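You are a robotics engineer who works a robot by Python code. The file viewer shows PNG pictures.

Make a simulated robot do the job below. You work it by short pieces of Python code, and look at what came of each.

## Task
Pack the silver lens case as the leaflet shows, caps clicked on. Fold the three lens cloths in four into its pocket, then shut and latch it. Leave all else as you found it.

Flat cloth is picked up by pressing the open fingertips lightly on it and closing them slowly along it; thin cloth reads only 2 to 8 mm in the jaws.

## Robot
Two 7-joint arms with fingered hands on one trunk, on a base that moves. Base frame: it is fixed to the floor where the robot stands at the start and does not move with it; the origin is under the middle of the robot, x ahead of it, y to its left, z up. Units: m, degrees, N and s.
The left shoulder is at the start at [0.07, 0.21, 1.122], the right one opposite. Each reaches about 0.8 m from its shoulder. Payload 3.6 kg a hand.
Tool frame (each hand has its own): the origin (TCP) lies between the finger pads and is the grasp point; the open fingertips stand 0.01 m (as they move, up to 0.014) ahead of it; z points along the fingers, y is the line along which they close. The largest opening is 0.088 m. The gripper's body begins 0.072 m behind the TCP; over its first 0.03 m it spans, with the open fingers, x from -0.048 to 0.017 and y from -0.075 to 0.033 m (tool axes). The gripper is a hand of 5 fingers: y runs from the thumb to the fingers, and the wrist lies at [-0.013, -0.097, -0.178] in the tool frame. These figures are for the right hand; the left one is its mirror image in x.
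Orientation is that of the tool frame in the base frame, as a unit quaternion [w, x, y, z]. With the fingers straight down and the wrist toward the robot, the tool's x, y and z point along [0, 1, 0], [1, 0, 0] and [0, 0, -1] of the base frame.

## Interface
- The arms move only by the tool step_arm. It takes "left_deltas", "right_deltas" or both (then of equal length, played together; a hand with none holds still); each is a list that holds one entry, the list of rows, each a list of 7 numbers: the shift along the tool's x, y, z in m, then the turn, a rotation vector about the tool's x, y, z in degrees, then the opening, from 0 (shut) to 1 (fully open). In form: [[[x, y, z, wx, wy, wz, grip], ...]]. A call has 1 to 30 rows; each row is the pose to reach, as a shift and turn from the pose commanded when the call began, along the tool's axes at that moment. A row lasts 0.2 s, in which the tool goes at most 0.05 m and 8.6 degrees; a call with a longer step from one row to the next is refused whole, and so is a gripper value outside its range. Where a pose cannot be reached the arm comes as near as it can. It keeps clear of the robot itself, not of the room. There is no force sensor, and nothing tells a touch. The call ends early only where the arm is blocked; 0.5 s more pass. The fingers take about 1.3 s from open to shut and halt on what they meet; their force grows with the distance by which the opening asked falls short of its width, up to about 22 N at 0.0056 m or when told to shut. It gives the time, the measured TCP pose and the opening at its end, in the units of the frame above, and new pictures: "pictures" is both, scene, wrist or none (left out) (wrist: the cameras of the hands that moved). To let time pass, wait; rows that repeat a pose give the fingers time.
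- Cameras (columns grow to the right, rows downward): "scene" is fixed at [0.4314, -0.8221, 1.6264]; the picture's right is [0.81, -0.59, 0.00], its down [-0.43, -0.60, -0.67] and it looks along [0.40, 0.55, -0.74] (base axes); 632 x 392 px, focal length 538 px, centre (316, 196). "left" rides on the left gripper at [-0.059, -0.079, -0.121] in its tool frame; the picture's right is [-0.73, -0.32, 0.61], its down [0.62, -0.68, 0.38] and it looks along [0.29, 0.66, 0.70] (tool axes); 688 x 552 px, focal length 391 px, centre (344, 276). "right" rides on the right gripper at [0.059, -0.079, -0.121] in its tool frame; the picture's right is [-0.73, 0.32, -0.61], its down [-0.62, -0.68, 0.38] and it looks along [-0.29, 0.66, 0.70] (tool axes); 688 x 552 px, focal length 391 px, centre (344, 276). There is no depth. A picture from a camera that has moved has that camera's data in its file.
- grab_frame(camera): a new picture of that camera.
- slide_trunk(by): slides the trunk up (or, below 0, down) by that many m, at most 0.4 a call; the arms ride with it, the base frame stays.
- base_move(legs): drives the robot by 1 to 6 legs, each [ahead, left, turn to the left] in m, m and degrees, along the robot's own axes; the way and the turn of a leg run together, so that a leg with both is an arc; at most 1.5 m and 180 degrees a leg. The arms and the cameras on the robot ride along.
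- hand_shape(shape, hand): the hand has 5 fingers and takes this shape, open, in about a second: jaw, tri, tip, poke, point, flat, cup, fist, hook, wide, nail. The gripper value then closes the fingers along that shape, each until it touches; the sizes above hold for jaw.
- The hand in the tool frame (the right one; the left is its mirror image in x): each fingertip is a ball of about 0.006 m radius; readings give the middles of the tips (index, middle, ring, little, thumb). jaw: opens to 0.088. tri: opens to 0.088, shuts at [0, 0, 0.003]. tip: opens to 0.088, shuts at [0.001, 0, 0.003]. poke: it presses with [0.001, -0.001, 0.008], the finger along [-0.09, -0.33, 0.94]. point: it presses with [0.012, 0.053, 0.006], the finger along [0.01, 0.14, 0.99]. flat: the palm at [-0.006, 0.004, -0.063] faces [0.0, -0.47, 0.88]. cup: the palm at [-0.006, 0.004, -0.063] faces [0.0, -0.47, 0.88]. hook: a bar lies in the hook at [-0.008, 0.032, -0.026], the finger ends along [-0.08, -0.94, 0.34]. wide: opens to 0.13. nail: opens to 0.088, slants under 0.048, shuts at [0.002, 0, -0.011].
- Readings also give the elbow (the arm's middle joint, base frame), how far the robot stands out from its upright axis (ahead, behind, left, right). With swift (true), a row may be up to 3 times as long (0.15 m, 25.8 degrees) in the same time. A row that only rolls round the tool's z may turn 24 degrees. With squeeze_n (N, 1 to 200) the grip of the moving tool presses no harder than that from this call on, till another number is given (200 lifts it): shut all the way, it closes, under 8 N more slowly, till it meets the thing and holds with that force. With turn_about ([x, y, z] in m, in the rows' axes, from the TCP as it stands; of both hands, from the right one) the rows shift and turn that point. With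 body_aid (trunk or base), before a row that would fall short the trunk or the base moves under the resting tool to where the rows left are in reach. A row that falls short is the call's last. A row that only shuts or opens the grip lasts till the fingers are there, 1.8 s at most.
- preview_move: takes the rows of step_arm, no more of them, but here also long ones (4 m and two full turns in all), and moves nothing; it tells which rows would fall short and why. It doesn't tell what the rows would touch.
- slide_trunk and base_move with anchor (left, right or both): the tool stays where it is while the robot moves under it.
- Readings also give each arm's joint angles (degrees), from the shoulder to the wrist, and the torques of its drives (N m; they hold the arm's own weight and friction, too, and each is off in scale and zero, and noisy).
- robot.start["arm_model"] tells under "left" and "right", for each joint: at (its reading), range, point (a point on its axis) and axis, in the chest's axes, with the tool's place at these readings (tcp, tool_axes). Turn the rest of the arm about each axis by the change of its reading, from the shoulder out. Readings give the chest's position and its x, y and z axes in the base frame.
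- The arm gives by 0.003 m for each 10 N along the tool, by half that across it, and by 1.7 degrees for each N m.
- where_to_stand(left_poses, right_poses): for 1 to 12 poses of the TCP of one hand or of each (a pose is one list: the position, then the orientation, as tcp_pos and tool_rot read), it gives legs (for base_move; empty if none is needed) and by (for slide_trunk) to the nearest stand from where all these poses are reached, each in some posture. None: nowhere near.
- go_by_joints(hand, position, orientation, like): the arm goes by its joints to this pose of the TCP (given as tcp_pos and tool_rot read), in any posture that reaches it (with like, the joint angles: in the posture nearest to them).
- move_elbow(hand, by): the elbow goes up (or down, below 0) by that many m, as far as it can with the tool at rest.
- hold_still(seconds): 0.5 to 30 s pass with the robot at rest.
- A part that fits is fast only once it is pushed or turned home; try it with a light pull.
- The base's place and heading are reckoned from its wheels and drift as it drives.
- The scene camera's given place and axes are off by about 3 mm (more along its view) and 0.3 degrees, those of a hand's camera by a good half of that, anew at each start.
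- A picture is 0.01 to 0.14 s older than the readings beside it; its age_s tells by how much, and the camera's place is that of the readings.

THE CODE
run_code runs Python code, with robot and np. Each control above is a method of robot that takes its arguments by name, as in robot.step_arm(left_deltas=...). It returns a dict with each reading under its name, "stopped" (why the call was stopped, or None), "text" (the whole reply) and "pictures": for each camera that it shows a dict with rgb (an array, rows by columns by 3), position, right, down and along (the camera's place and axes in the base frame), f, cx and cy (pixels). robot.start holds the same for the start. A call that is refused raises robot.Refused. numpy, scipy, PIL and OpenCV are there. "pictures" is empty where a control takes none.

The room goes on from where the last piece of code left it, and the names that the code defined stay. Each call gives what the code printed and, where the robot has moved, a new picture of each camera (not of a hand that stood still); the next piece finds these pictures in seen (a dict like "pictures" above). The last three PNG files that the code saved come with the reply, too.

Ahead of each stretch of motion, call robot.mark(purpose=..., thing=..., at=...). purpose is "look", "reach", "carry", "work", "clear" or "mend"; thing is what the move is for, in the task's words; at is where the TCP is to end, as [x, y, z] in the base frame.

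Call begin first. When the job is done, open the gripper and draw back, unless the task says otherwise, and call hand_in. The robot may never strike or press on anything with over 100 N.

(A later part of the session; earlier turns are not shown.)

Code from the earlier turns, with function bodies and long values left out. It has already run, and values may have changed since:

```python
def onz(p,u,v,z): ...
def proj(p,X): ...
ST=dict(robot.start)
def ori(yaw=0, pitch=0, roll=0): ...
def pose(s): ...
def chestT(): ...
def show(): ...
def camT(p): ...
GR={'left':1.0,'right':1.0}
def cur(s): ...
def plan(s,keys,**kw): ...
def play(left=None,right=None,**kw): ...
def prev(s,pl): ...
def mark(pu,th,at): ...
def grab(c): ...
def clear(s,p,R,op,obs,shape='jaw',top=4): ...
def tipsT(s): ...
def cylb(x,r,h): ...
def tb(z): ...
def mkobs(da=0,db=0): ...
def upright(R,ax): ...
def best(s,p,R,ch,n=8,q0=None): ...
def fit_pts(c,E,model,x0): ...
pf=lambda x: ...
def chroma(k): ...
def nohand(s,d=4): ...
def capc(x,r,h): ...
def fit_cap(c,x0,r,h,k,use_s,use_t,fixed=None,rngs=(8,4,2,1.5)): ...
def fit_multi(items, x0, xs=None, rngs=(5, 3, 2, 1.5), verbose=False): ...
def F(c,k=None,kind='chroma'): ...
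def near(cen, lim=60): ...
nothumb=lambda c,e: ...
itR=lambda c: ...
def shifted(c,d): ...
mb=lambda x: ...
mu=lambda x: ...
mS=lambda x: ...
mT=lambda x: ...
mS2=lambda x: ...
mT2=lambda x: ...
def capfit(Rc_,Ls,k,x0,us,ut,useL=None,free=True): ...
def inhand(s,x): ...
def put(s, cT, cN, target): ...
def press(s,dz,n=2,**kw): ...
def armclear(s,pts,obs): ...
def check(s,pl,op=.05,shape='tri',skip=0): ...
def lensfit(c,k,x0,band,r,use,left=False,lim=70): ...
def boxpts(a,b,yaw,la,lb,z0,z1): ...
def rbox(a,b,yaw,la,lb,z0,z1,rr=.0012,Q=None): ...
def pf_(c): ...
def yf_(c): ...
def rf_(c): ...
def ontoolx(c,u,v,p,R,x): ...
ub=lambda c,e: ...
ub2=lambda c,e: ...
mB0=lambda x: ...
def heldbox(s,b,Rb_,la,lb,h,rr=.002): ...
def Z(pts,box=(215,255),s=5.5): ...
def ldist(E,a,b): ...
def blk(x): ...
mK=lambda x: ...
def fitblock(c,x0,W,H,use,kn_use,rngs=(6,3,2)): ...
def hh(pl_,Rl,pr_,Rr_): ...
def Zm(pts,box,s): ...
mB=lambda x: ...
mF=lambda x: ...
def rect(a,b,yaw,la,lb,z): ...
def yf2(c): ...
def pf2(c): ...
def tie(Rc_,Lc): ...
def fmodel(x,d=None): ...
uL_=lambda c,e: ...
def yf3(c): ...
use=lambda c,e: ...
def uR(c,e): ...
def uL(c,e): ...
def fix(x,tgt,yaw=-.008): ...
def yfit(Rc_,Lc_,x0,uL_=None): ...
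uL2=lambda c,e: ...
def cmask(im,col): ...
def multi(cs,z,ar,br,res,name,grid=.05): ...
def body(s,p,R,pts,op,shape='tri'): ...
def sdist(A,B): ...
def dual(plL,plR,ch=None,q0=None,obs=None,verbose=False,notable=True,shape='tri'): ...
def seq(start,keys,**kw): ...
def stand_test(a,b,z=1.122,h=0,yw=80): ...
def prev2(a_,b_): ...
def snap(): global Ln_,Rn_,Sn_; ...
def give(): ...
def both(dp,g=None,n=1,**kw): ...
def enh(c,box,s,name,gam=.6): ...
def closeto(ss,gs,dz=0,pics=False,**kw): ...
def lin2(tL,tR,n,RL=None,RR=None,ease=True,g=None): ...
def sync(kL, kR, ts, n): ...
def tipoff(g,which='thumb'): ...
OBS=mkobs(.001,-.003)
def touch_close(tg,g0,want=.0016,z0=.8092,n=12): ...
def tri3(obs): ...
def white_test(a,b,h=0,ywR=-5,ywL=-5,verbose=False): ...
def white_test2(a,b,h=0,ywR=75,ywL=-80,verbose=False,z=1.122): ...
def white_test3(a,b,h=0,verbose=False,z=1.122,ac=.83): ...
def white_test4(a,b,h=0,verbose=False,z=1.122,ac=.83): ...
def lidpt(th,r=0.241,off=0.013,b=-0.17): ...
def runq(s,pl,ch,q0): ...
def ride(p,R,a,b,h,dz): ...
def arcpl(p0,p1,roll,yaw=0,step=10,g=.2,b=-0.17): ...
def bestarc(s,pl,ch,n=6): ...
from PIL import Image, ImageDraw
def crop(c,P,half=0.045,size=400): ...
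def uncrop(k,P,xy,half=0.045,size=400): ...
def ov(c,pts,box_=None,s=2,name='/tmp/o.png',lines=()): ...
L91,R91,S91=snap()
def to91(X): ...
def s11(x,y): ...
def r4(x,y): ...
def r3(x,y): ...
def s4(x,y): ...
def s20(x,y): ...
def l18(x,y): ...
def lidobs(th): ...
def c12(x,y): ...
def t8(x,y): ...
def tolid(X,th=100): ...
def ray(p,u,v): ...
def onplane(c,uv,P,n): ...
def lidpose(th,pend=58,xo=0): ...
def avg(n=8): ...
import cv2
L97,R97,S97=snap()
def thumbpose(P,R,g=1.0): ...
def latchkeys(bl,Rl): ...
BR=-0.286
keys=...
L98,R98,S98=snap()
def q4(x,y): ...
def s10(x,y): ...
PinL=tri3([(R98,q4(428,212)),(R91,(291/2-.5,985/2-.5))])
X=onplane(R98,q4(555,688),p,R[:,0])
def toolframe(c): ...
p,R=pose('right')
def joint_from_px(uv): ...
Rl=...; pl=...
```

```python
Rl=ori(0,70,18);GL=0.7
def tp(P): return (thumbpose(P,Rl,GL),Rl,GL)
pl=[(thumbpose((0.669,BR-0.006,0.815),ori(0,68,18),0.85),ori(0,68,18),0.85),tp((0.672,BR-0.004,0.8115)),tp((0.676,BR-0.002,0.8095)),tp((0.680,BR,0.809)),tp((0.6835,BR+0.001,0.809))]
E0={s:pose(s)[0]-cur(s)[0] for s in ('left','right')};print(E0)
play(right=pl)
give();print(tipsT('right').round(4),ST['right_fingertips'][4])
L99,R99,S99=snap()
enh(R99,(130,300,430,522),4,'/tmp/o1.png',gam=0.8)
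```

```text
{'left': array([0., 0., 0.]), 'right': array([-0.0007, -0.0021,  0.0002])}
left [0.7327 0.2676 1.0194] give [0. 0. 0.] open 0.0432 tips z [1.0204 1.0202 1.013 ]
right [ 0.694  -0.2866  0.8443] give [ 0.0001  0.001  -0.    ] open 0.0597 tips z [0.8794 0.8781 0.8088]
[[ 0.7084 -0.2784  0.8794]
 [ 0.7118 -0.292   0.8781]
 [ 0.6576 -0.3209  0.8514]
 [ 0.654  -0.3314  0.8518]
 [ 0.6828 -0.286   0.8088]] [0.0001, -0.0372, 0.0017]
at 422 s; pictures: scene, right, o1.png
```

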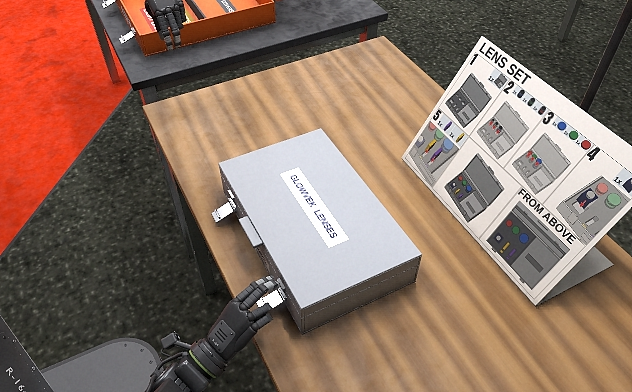

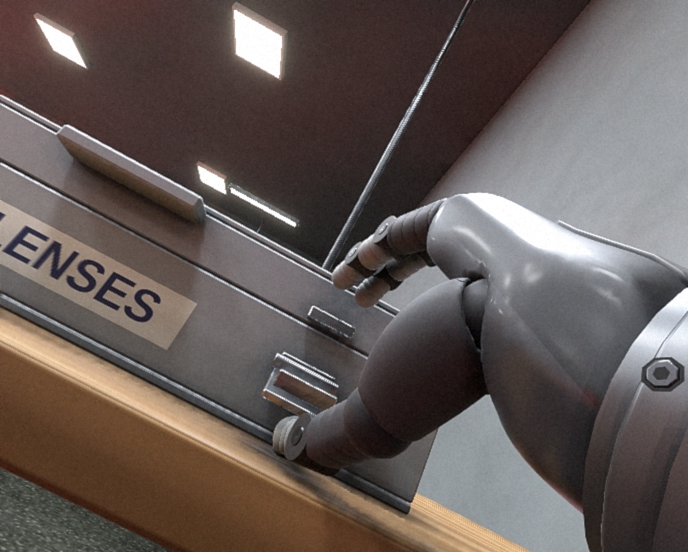

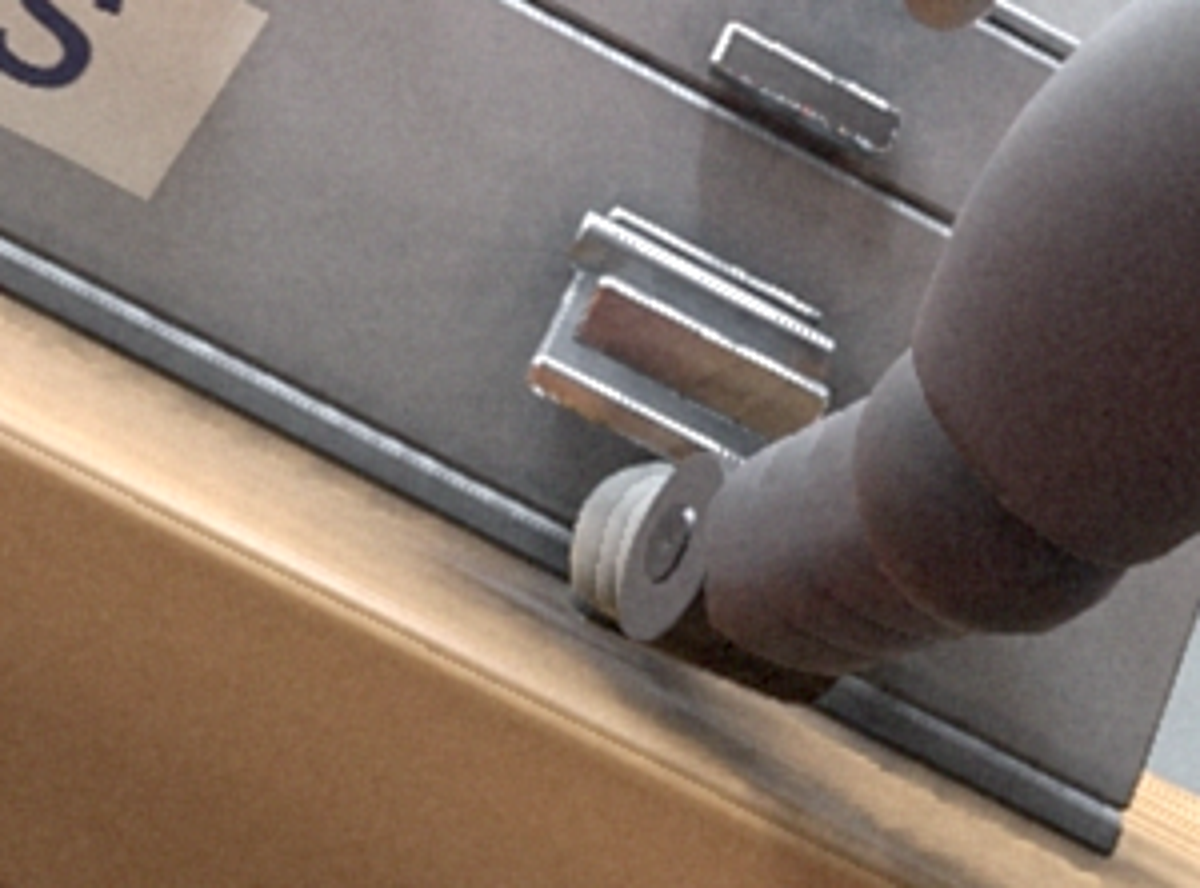

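```python
def q4b(x,y): return (130+x/4-.5,300+y/4-.5)
print('tip top',tri3([(R98,q4(303,428)),(R99,q4b(538,358)),(S98,s10(372,528))]),'bot',onplane(R99,q4b(528,385),[0.6835,0,0],[1,0,0]))
HH=np.array([0.7232,0.8335])
def lat(phi,r,b,off=0.0106,HH=HH):
    t=np.radians(phi);x=HH+r*np.array([-np.sin(t),np.cos(t)])+off*np.array([-np.cos(t),-np.sin(t)]);return np.array([x[0],b,x[1]])
PH=[(109,.0425),(103,.0405),(95,.039),(85,.0375),(73,.036),(60,.035),(47,.0345),(35,.034),(25,.0335),(17,.033),(12,.033)]
pl=[tp(lat(f,r,BR+0.001)) for f,r in PH];print([lat(f,r,BR).round(3) for f,r in PH])
print(prev('right',pl)[:25],min(clear('right',p_,R_,g_*.088,OBS,'tri',1)[0] for p_,R_,g_ in pl))
mark('work','right latch of the lens case',tp(lat(0,.033,BR))[0])
play(right=pl)
give();print(tipsT('right')[4].round(4),ST['right_fingertips'][4])
L100,R100,S100=snap()
enh(R100,(150,330,450,552),4,'/tmp/o1.png',gam=0.8)
ov(S100,[],(220,250,330,345),10,'/tmp/o2.png')
```

```text
tip top (array([ 0.6818, -0.2704,  0.8183]), [0.0014, 0.0015, 0.0004]) bot [ 0.6835 -0.2706  0.8175]
[array([ 0.686, -0.286,  0.81 ]), array([ 0.686, -0.286,  0.814]), array([ 0.685, -0.286,  0.82 ]), array([ 0.685, -0.286,  0.826]), array([ 0.686, -0.286,  0.834]), array([ 0.688, -0.286,  0.842]), array([ 0.691, -0.286,  0.849]), array([ 0.695, -0.286,  0.855]), array([ 0.699, -0.286,  0.859]), array([ 0.703, -0.286,  0.862]), array([ 0.706, -0.286,  0.864])]
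every row is in reach
rig (0.0027, 'thumb', 'table')
left [0.7327 0.2676 1.0194] give [0. 0. 0.] open 0.0432 tips z [1.0204 1.0202 1.013 ]
right [ 0.7174 -0.2867  0.899 ] give [0.001  0.0008 0.0001] open 0.0623 tips z [0.9341 0.9328 0.8623]
[ 0.7068 -0.2859  0.8623] [0.0, -0.0381, 0.0028]
at 425 s; pictures: scene, right, o1.png, o2.png
```

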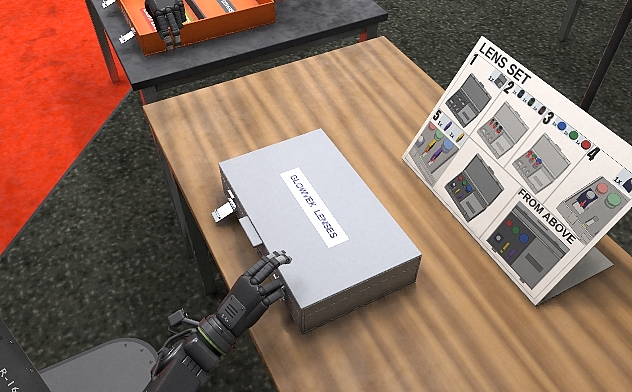

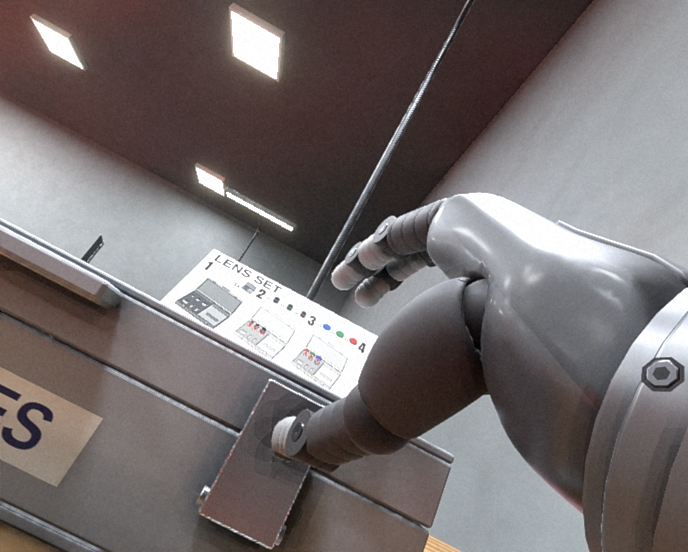

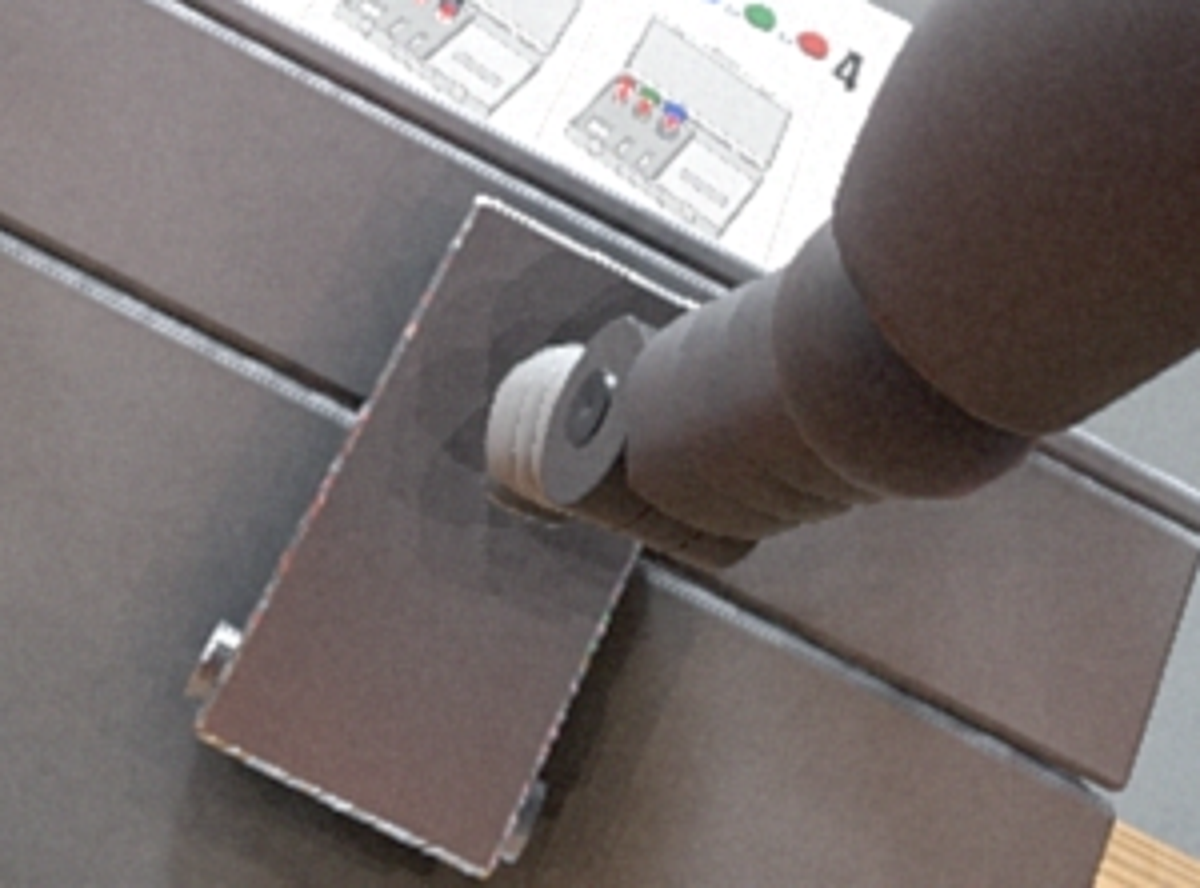

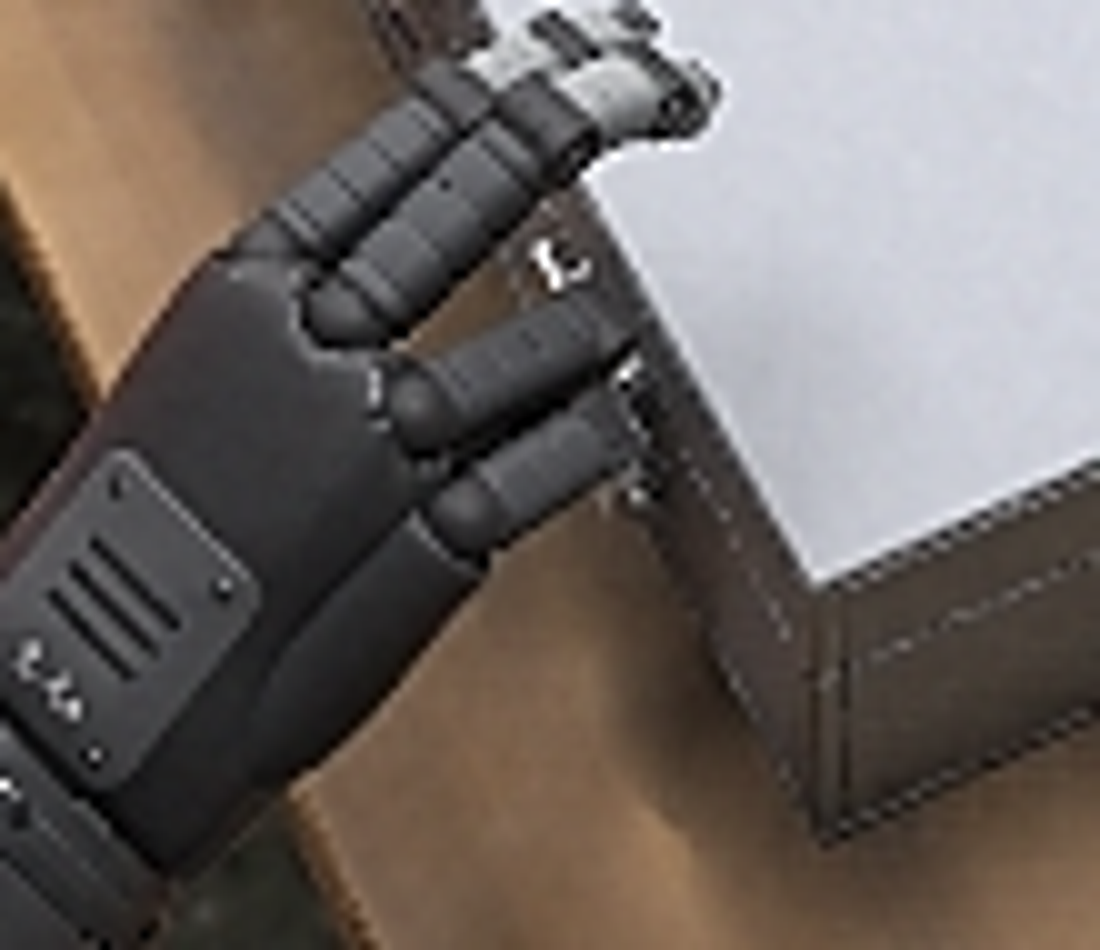

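```python
def rep():
    p,R=pose('right');print('cmd thumb',(cur('right')[0]+cur('right')[1]@[0,-0.006-0.044*GR['right'],0.0016]).round(4),'thumb',tipsT('right')[4].round(4),'tip',ST['right_fingertips'][4],'give',(p-cur('right')[0]).round(4),'torques',np.round(ST[[k for k in ST if 'right' in k and 'torq' in k][0]],1))
rep()
play(right=[tp((0.709,BR+.001,0.8655)),tp((0.7115,BR+.001,0.8665)),tp((0.7135,BR+.001,0.867))]);rep()
R101=grab('right')
play(right=[tp((0.7155,BR+.001,0.867))]);rep()
L102,R102,S102=snap()
enh(R102,(150,330,450,552),4,'/tmp/o1.png',gam=0.8)
ov(S102,[],(220,250,330,345),10,'/tmp/o2.png')
```

```text
cmd thumb [ 0.706  -0.285   0.8636] thumb [ 0.7068 -0.2859  0.8623] tip [0.0, -0.0381, 0.0028] give [ 0.0002 -0.0012  0.0003] torques [ 5.4  6.7  4.3  2.8 -0.4 -0.5 -0.1]
cmd thumb [ 0.7135 -0.285   0.867 ] thumb [ 0.7096 -0.2861  0.8641] tip [0.0002, -0.0401, 0.0018] give [-0.0026 -0.0013  0.0002] torques [ 7.8  7.1  5.7  2.5 -0.1 -0.5 -0.2]
right off by [-0.0043 -0.0017  0.0004]
cmd thumb [ 0.7155 -0.285   0.867 ] thumb [ 0.7099 -0.2856  0.8645] tip [0.0011, -0.04, 0.0022] give [-0.0043 -0.0017  0.0004] torques [ 9.2  6.7  7.2  1.8 -0.  -0.8 -0.2]
at 427 s; pictures: scene, right, o1.png, o2.png
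```

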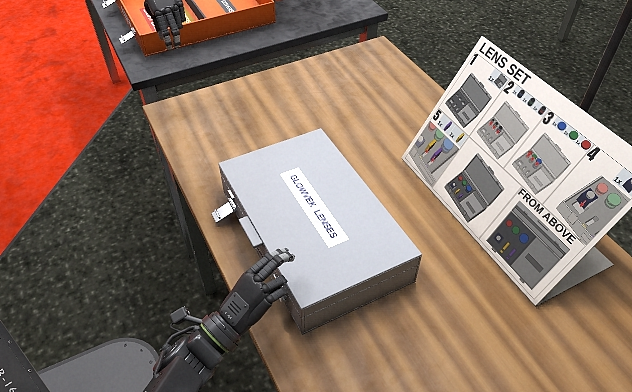

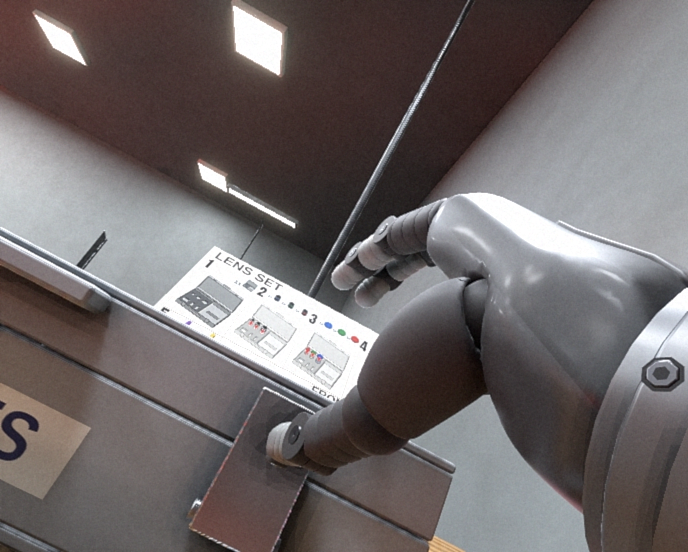

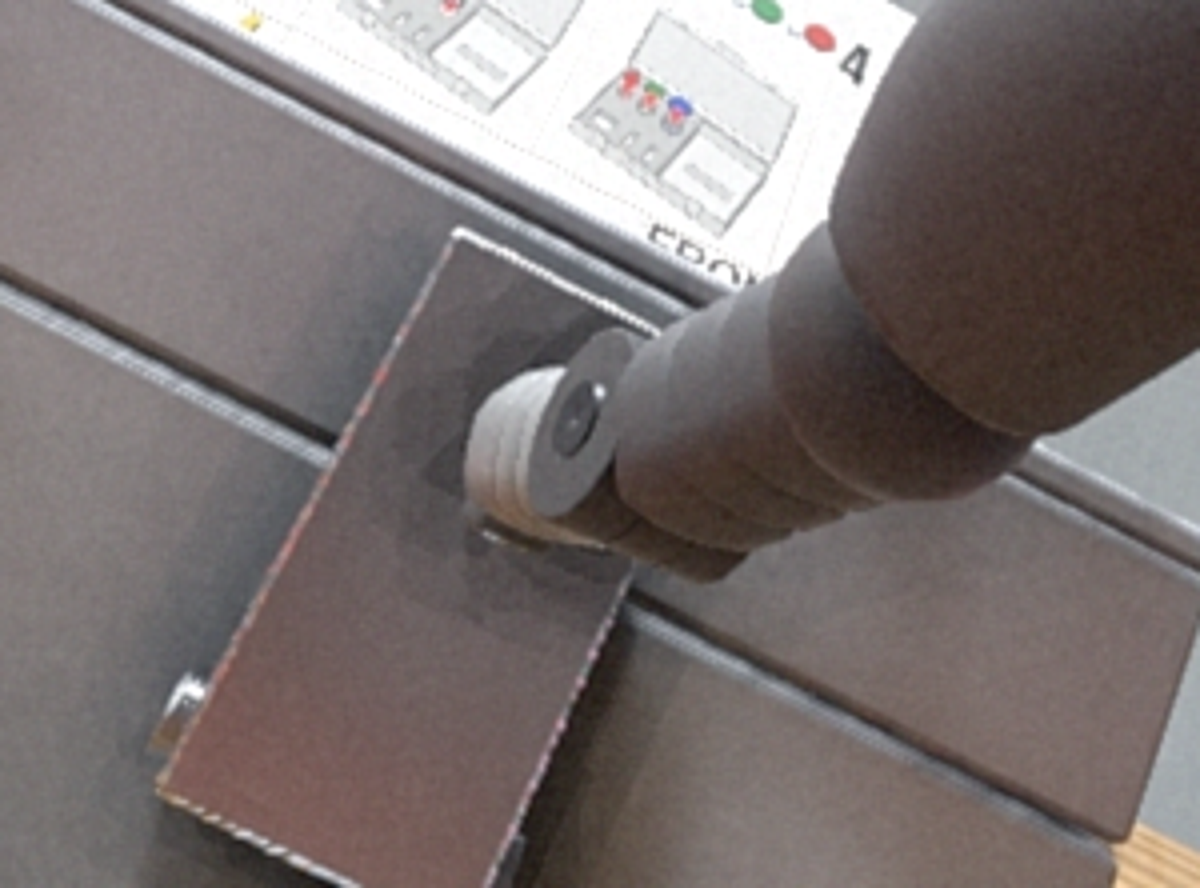

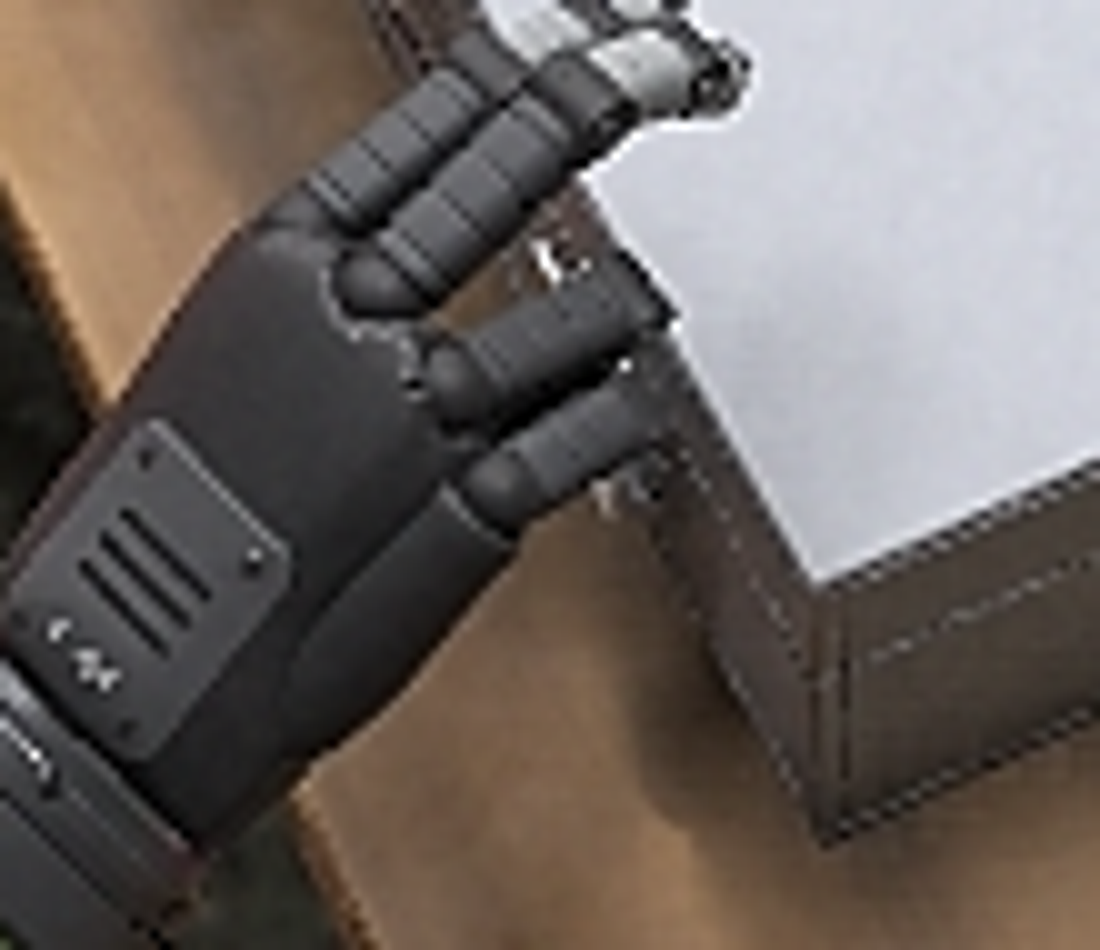

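```python
def q4c(x,y): return (150+x/4-.5,330+y/4-.5)
print('top left',tri3([(R100,q4c(480,198)),(R102,q4c(457,230))]))
print('bot left',tri3([(R100,q4c(197,735)),(R102,q4c(157,790))]))
for a in (0.712,0.715,0.718,0.721):
    print(a,[onplane(R100,q4c(*xy),[a,0,0],[1,0,0]).round(4)[1:] for xy in ((480,198),(197,735),(488,878),(640,555),(358,415))],onplane(R102,q4c(457,230),[a,0,0],[1,0,0]).round(4)[1:])
Ls=[grab('left') for _ in range(6)];La=dict(Ls[0]);La['rgb']=np.mean([s['rgb'] for s in Ls],0).astype(np.uint8)
u,v=np.ravel(proj(La,np.array([0.72,-0.286,0.85])))[:2];print(u,v)
ov(La,[],(int(u)-70,int(v)-60,int(u)+110,int(v)+110),6,'/tmp/o1.png')
```

```text
top left (array([ 0.7142, -0.2705,  0.8787]), [0.0, 0.0])
bot left (array([ 0.7184, -0.2707,  0.8314]), [0.0002, 0.0002])
0.712 [array([-0.2705,  0.8786]), array([-0.2707,  0.833 ]), array([-0.2965,  0.8329]), array([-0.2969,  0.8587]), array([-0.27  ,  0.8585])] [-0.2704  0.8787]
0.715 [array([-0.2705,  0.8788]), array([-0.2708,  0.8322]), array([-0.2971,  0.8322]), array([-0.2975,  0.8584]), array([-0.2701,  0.8583])] [-0.2704  0.8787]
0.718 [array([-0.2706,  0.8789]), array([-0.2708,  0.8315]), array([-0.2977,  0.8314]), array([-0.2981,  0.8582]), array([-0.2701,  0.858 ])] [-0.2705  0.8788]
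0.721 [array([-0.2706,  0.8791]), array([-0.2709,  0.8307]), array([-0.2983,  0.8307]), array([-0.2987,  0.858 ]), array([-0.2701,  0.8578])] [-0.2705  0.8789]
367.99307232877993 108.33276985304138
at 427 s; pictures: o1.png
```

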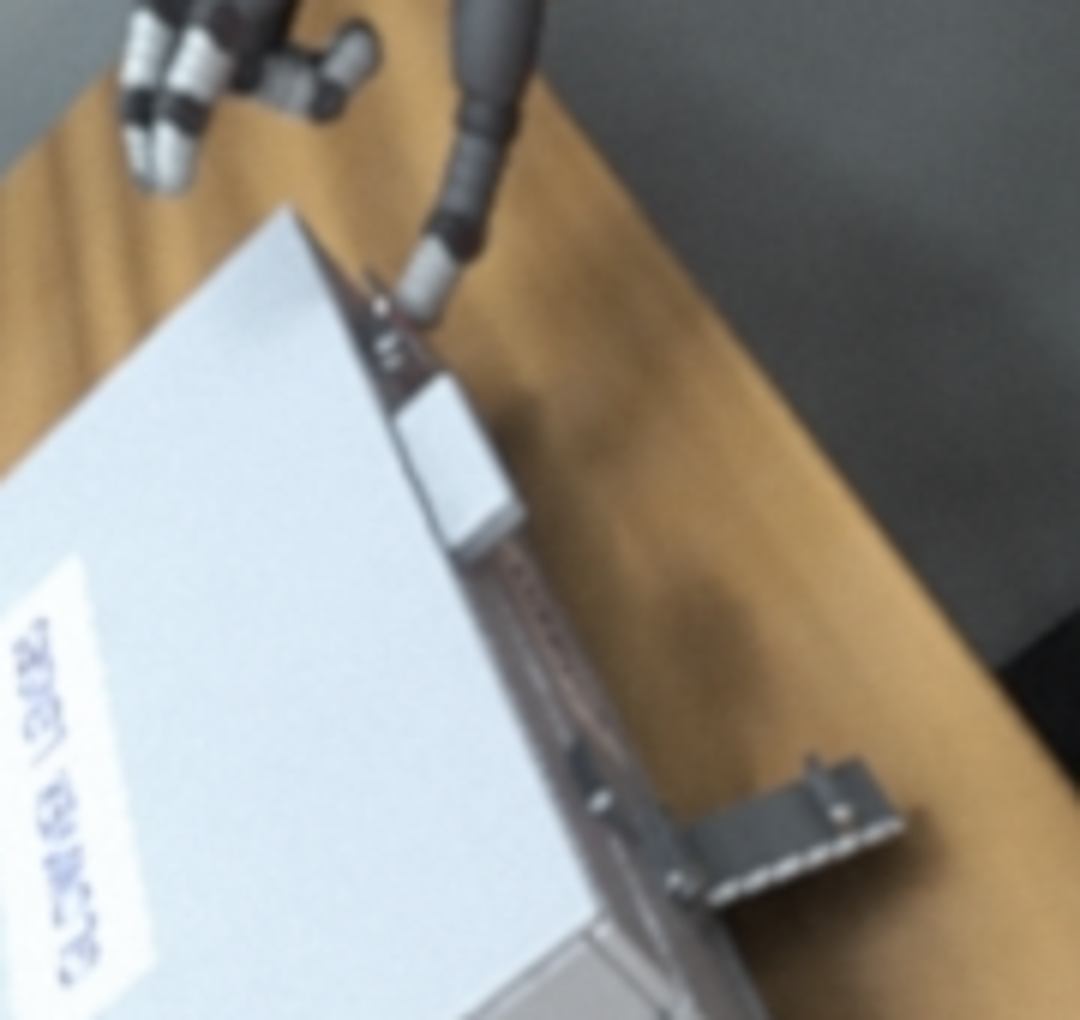

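```python
def tile(items,half=14,sc=12,name='/tmp/o1.png',cols=4,gam=0.8):
    W=2*half*sc;M=Image.new('RGB',(W*cols,W*((len(items)+cols-1)//cols)))
    for i,(nm,c,(u,v)) in enumerate(items):
        im=Image.fromarray((255*(c['rgb']/255.)**gam).astype(np.uint8)).crop((u-half,v-half,u+half,v+half)).resize((W,W),Image.BICUBIC);d=ImageDraw.Draw(im)
        d.text((4,4),nm,fill=(255,255,0));x=(half+.5)*sc;d.line((x-6,x,x+6,x),fill=(255,0,0));d.line((x,x-6,x,x+6),fill=(255,0,0))
        M.paste(im,(W*(i%cols),W*(i//cols)))
    M.save(name)
it=[('R97 lab',R97,(410,509)),('R98 lab',R98,(162,327)),('R99 lab',R99,(197,303)),('R100 lab',R100,(101,419)),
('R97 catch',R97,(563,502)),('R98 catch',R98,(277,329)),('R99 catch',R99,(313,306)),('R91 pin',R91,(146,492)),
('R98 pin',R98,(237,383)),('R99 pin',R99,(277,360)),('R100 pin',R100,(204,494)),('R102 pin',R102,(195,508))]
tile(it)
enh(R91,(90,475,210,552),10,'/tmp/o2.png',gam=0.8)
enh(R97,(0,255,90,400),7,'/tmp/o3.png',gam=0.8)
```

```text
at 427 s; pictures: o1.png, o2.png, o3.png
```

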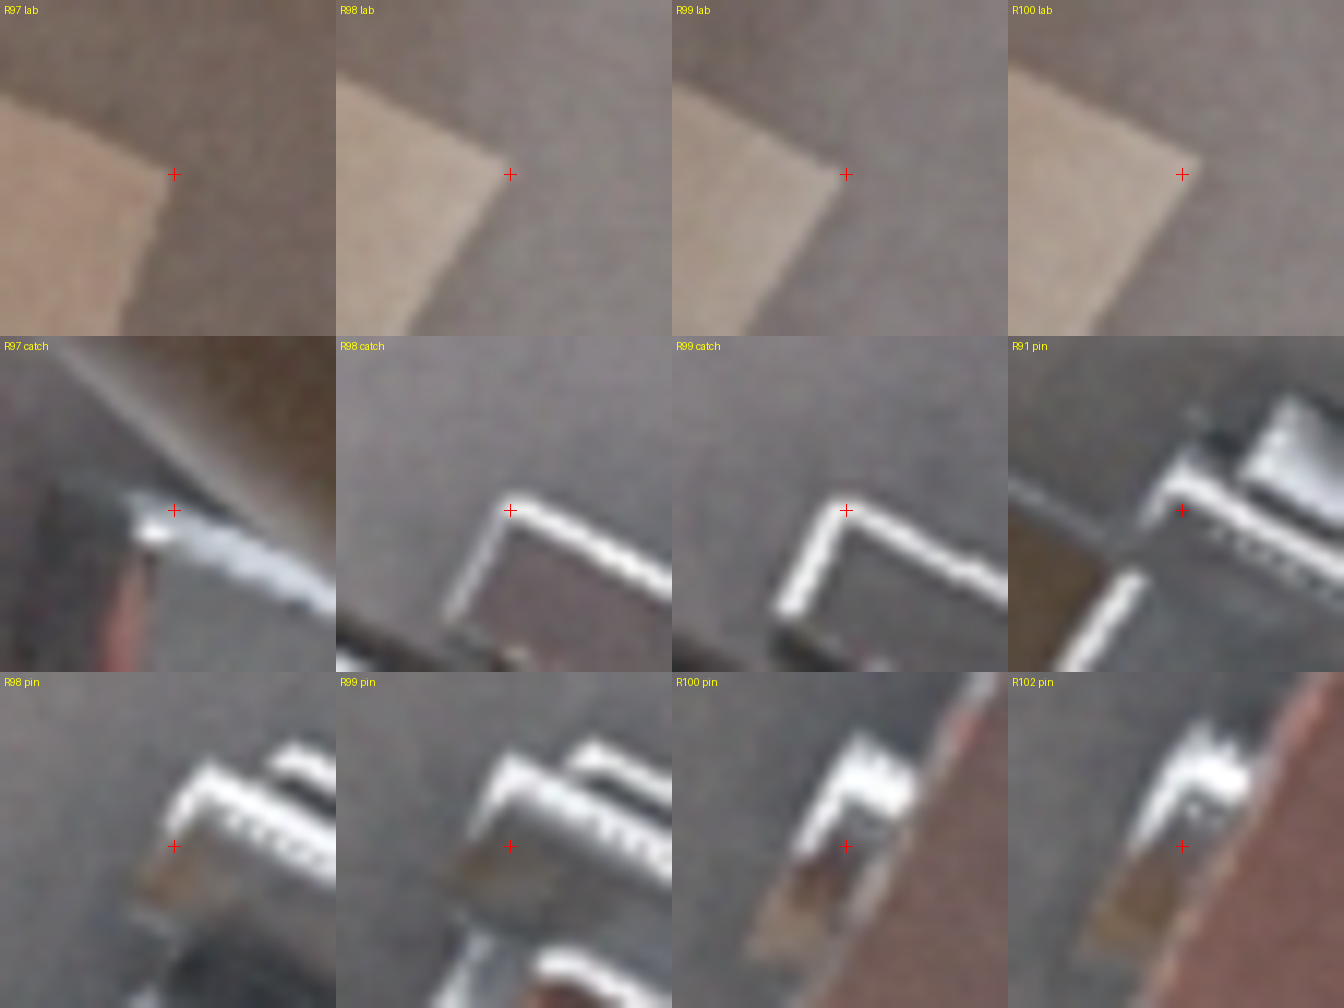

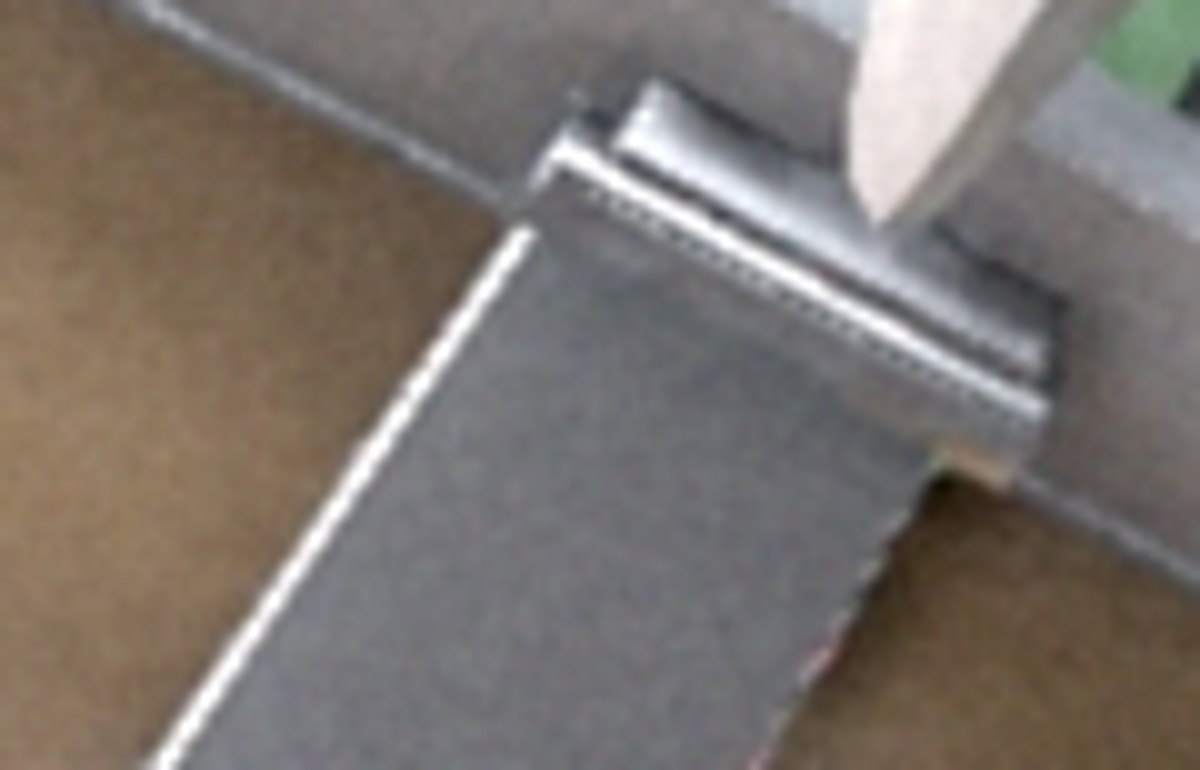

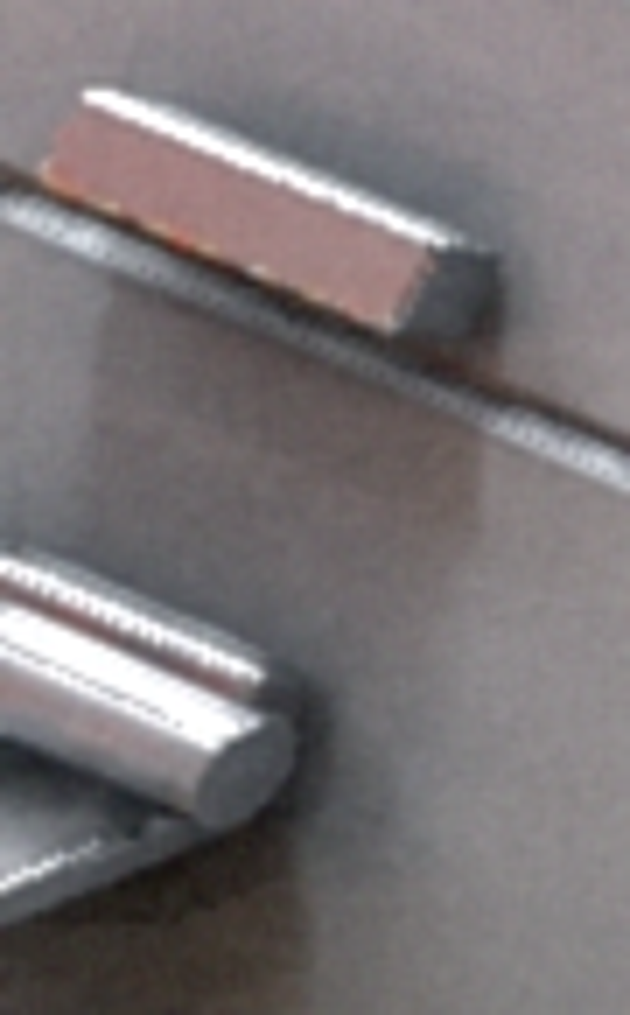

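```python
print('label corner',tri3([(R97,(410.2,508.8)),(R98,(162,326.5)),(R99,(197,302.7)),(R100,(102.8,418))]))
print('catch top left',tri3([(R97,(561,503.3)),(R98,(277,328.5)),(R99,(312.5,305.5))]))
def p7(x,y): return (x/7-.5,255+y/7-.5)
for b in (-0.069,-0.0705,-0.072):
    print('b',b)
    for nm,xy,db in (('pin centre',(243,768),0),('pin front',(193,790),0),('pin back',(296,745),0),('plate top a',(0,888),.002),('plate top b',(140,826),.002),('plate bot a',(0,925),.002),('plate bot b',(200,835),.002),('catch front top',(432,247),.004),('catch front bot',(392,335),.004),('catch root top',(497,255),.004)):
        print('  ',nm,onplane(R97,p7(*xy),[0,b+db,0],[0,1,0]).round(4)[[0,2]],end=';')
    print()
# hook on the open right latch
print('hook top left',tri3([(R98,q4(392,330)),(R99,q4b(603,280)),(S98,s10(418,488))]))
print('hook base left',tri3([(R98,q4(363,380)),(R99,q4b(577,337))]))
```

```text
label corner (array([ 0.7304, -0.2243,  0.8412]), [0.0007, 0.0002, 0.0004, 0.0003])
catch top left (array([ 0.7253, -0.2724,  0.8647]), [0.0006, 0.0002, 0.0003])
b -0.069
   pin centre [0.7279 0.8342];   pin front [0.7252 0.8331];   pin back [0.731  0.8354];   plate top a [0.7184 0.8273];   plate top b [0.7255 0.8302];   plate bot a [0.7197 0.8251];   plate bot b [0.7302 0.8293];   catch front top [0.7271 0.8642];   catch front bot [0.7276 0.8588];   catch root top [0.7323 0.8645];
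b -0.0705
   pin centre [0.7258 0.8349];   pin front [0.7231 0.8338];   pin back [0.7288 0.8361];   plate top a [0.7165 0.8281];   plate top b [0.7235 0.8309];   plate bot a [0.7177 0.826 ];   plate bot b [0.7281 0.8301];   catch front top [0.7251 0.8645];   catch front bot [0.7255 0.8592];   catch root top [0.7302 0.8648];
b -0.072
   pin centre [0.7237 0.8357];   pin front [0.721  0.8346];   pin back [0.7267 0.8368];   plate top a [0.7145 0.8289];   plate top b [0.7214 0.8317];   plate bot a [0.7158 0.8268];   plate bot b [0.726  0.8308];   catch front top [0.723  0.8648];   catch front bot [0.7235 0.8595];   catch root top [0.7281 0.8651];
hook top left (array([ 0.6904, -0.2724,  0.8273]), [0.0013, 0.0014, 0.0003])
hook base left (array([ 0.6809, -0.2725,  0.8226]), [0.0003, 0.0003])
at 427 s; pictures: none, as the robot has not moved
```

```python
HH=np.array([0.7258,0.8349])
def L2(phi,r,off,b): return lat(phi,r,b,off,HH)
def latch_lines(phi,b0,b1):
    return [(L2(phi,-.003,.0042,b),L2(phi,.0445,.0042,b)) for b in (b0,b1)]+[(L2(phi,.0445,.0042,b0),L2(phi,.0445,.0042,b1))]
ref=latch_lines(110,-0.041,-0.069)+[((0.7304,-0.355,0.884),(0.7304,0.015,0.884))]
bx=(int(u)-30,int(v)-35,int(u)+30,int(v)+25)
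ims=[]
for phi in (None,0,8):
    ov(La,[tipsT('right')[4]],bx,9,'/tmp/t.png',lines=[] if phi is None else latch_lines(phi,-0.2705,-0.298)+ref);ims.append(Image.open('/tmp/t.png').copy())
M=Image.new('RGB',(1620,540))
for i,im in enumerate(ims): M.paste(im,(540*i,0))
M.save('/tmp/o1.png')
ov(La,[],(int(u)-70,int(v)-60,int(u)+110,int(v)+110),6,'/tmp/o2.png',lines=ref)
```

```text
at 427 s; pictures: t.png, o1.png, o2.png
```

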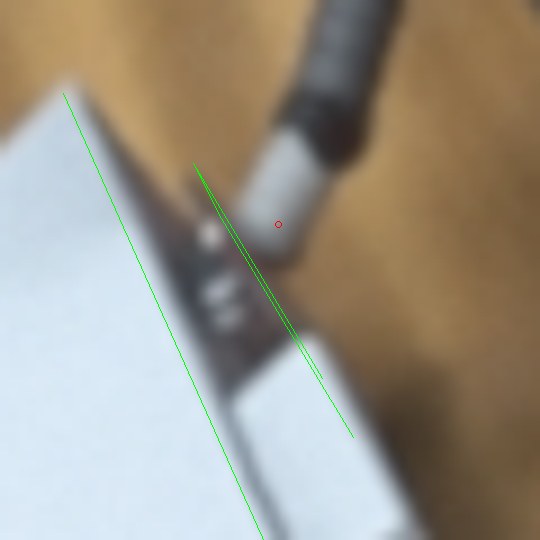

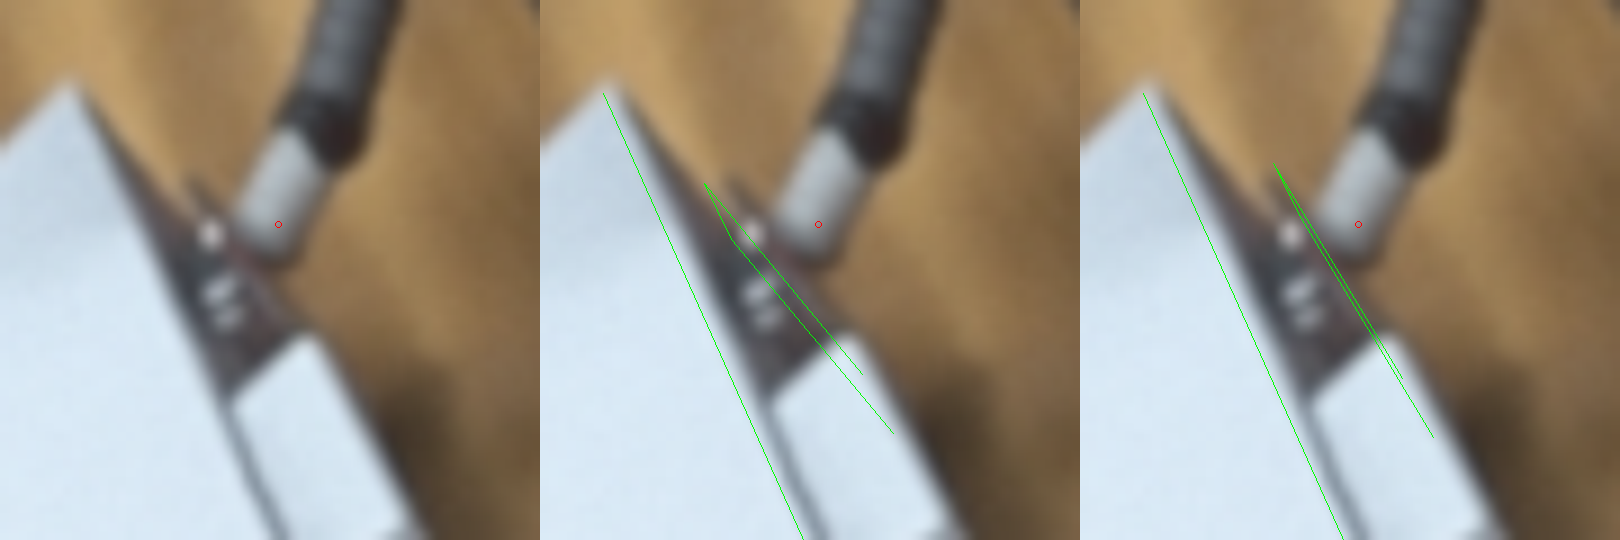

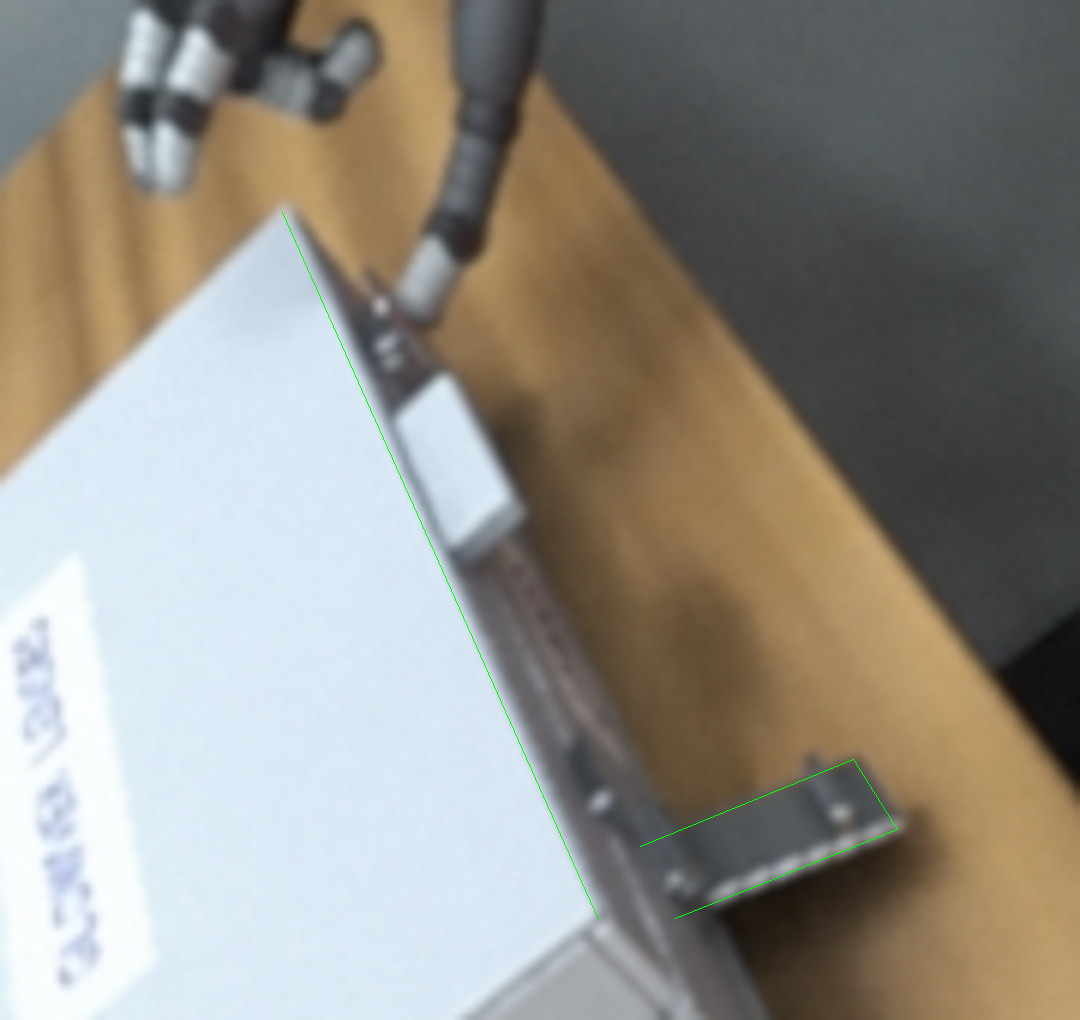

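```python
M=Image.new('RGB',(1620,1080))
for i,c in enumerate((L99,L100,L102)):
    u_,v_=np.ravel(proj(c,np.array([0.72,-0.286,0.85])))[:2];print(u_,v_)
    im=Image.fromarray(cv2.GaussianBlur(c['rgb'],(0,0),0.5)).transform((540,540),Image.EXTENT,(u_-25,v_-30,u_+20,v_+15),Image.BICUBIC);M.paste(im,(540*i,0))
for i,c in enumerate((S99,S100,S102)):
    im=Image.fromarray((255*(c['rgb']/255.)**.7).astype(np.uint8)).transform((540,540),Image.EXTENT,(260,265,305,310),Image.BICUBIC);M.paste(im,(540*i,540))
M.save('/tmp/o1.png')
```

```text
368.0953107345763 107.99954786721179
368.1123429967982 107.95954479351298
367.99307232877993 108.33276985304138
at 427 s; pictures: o1.png
```

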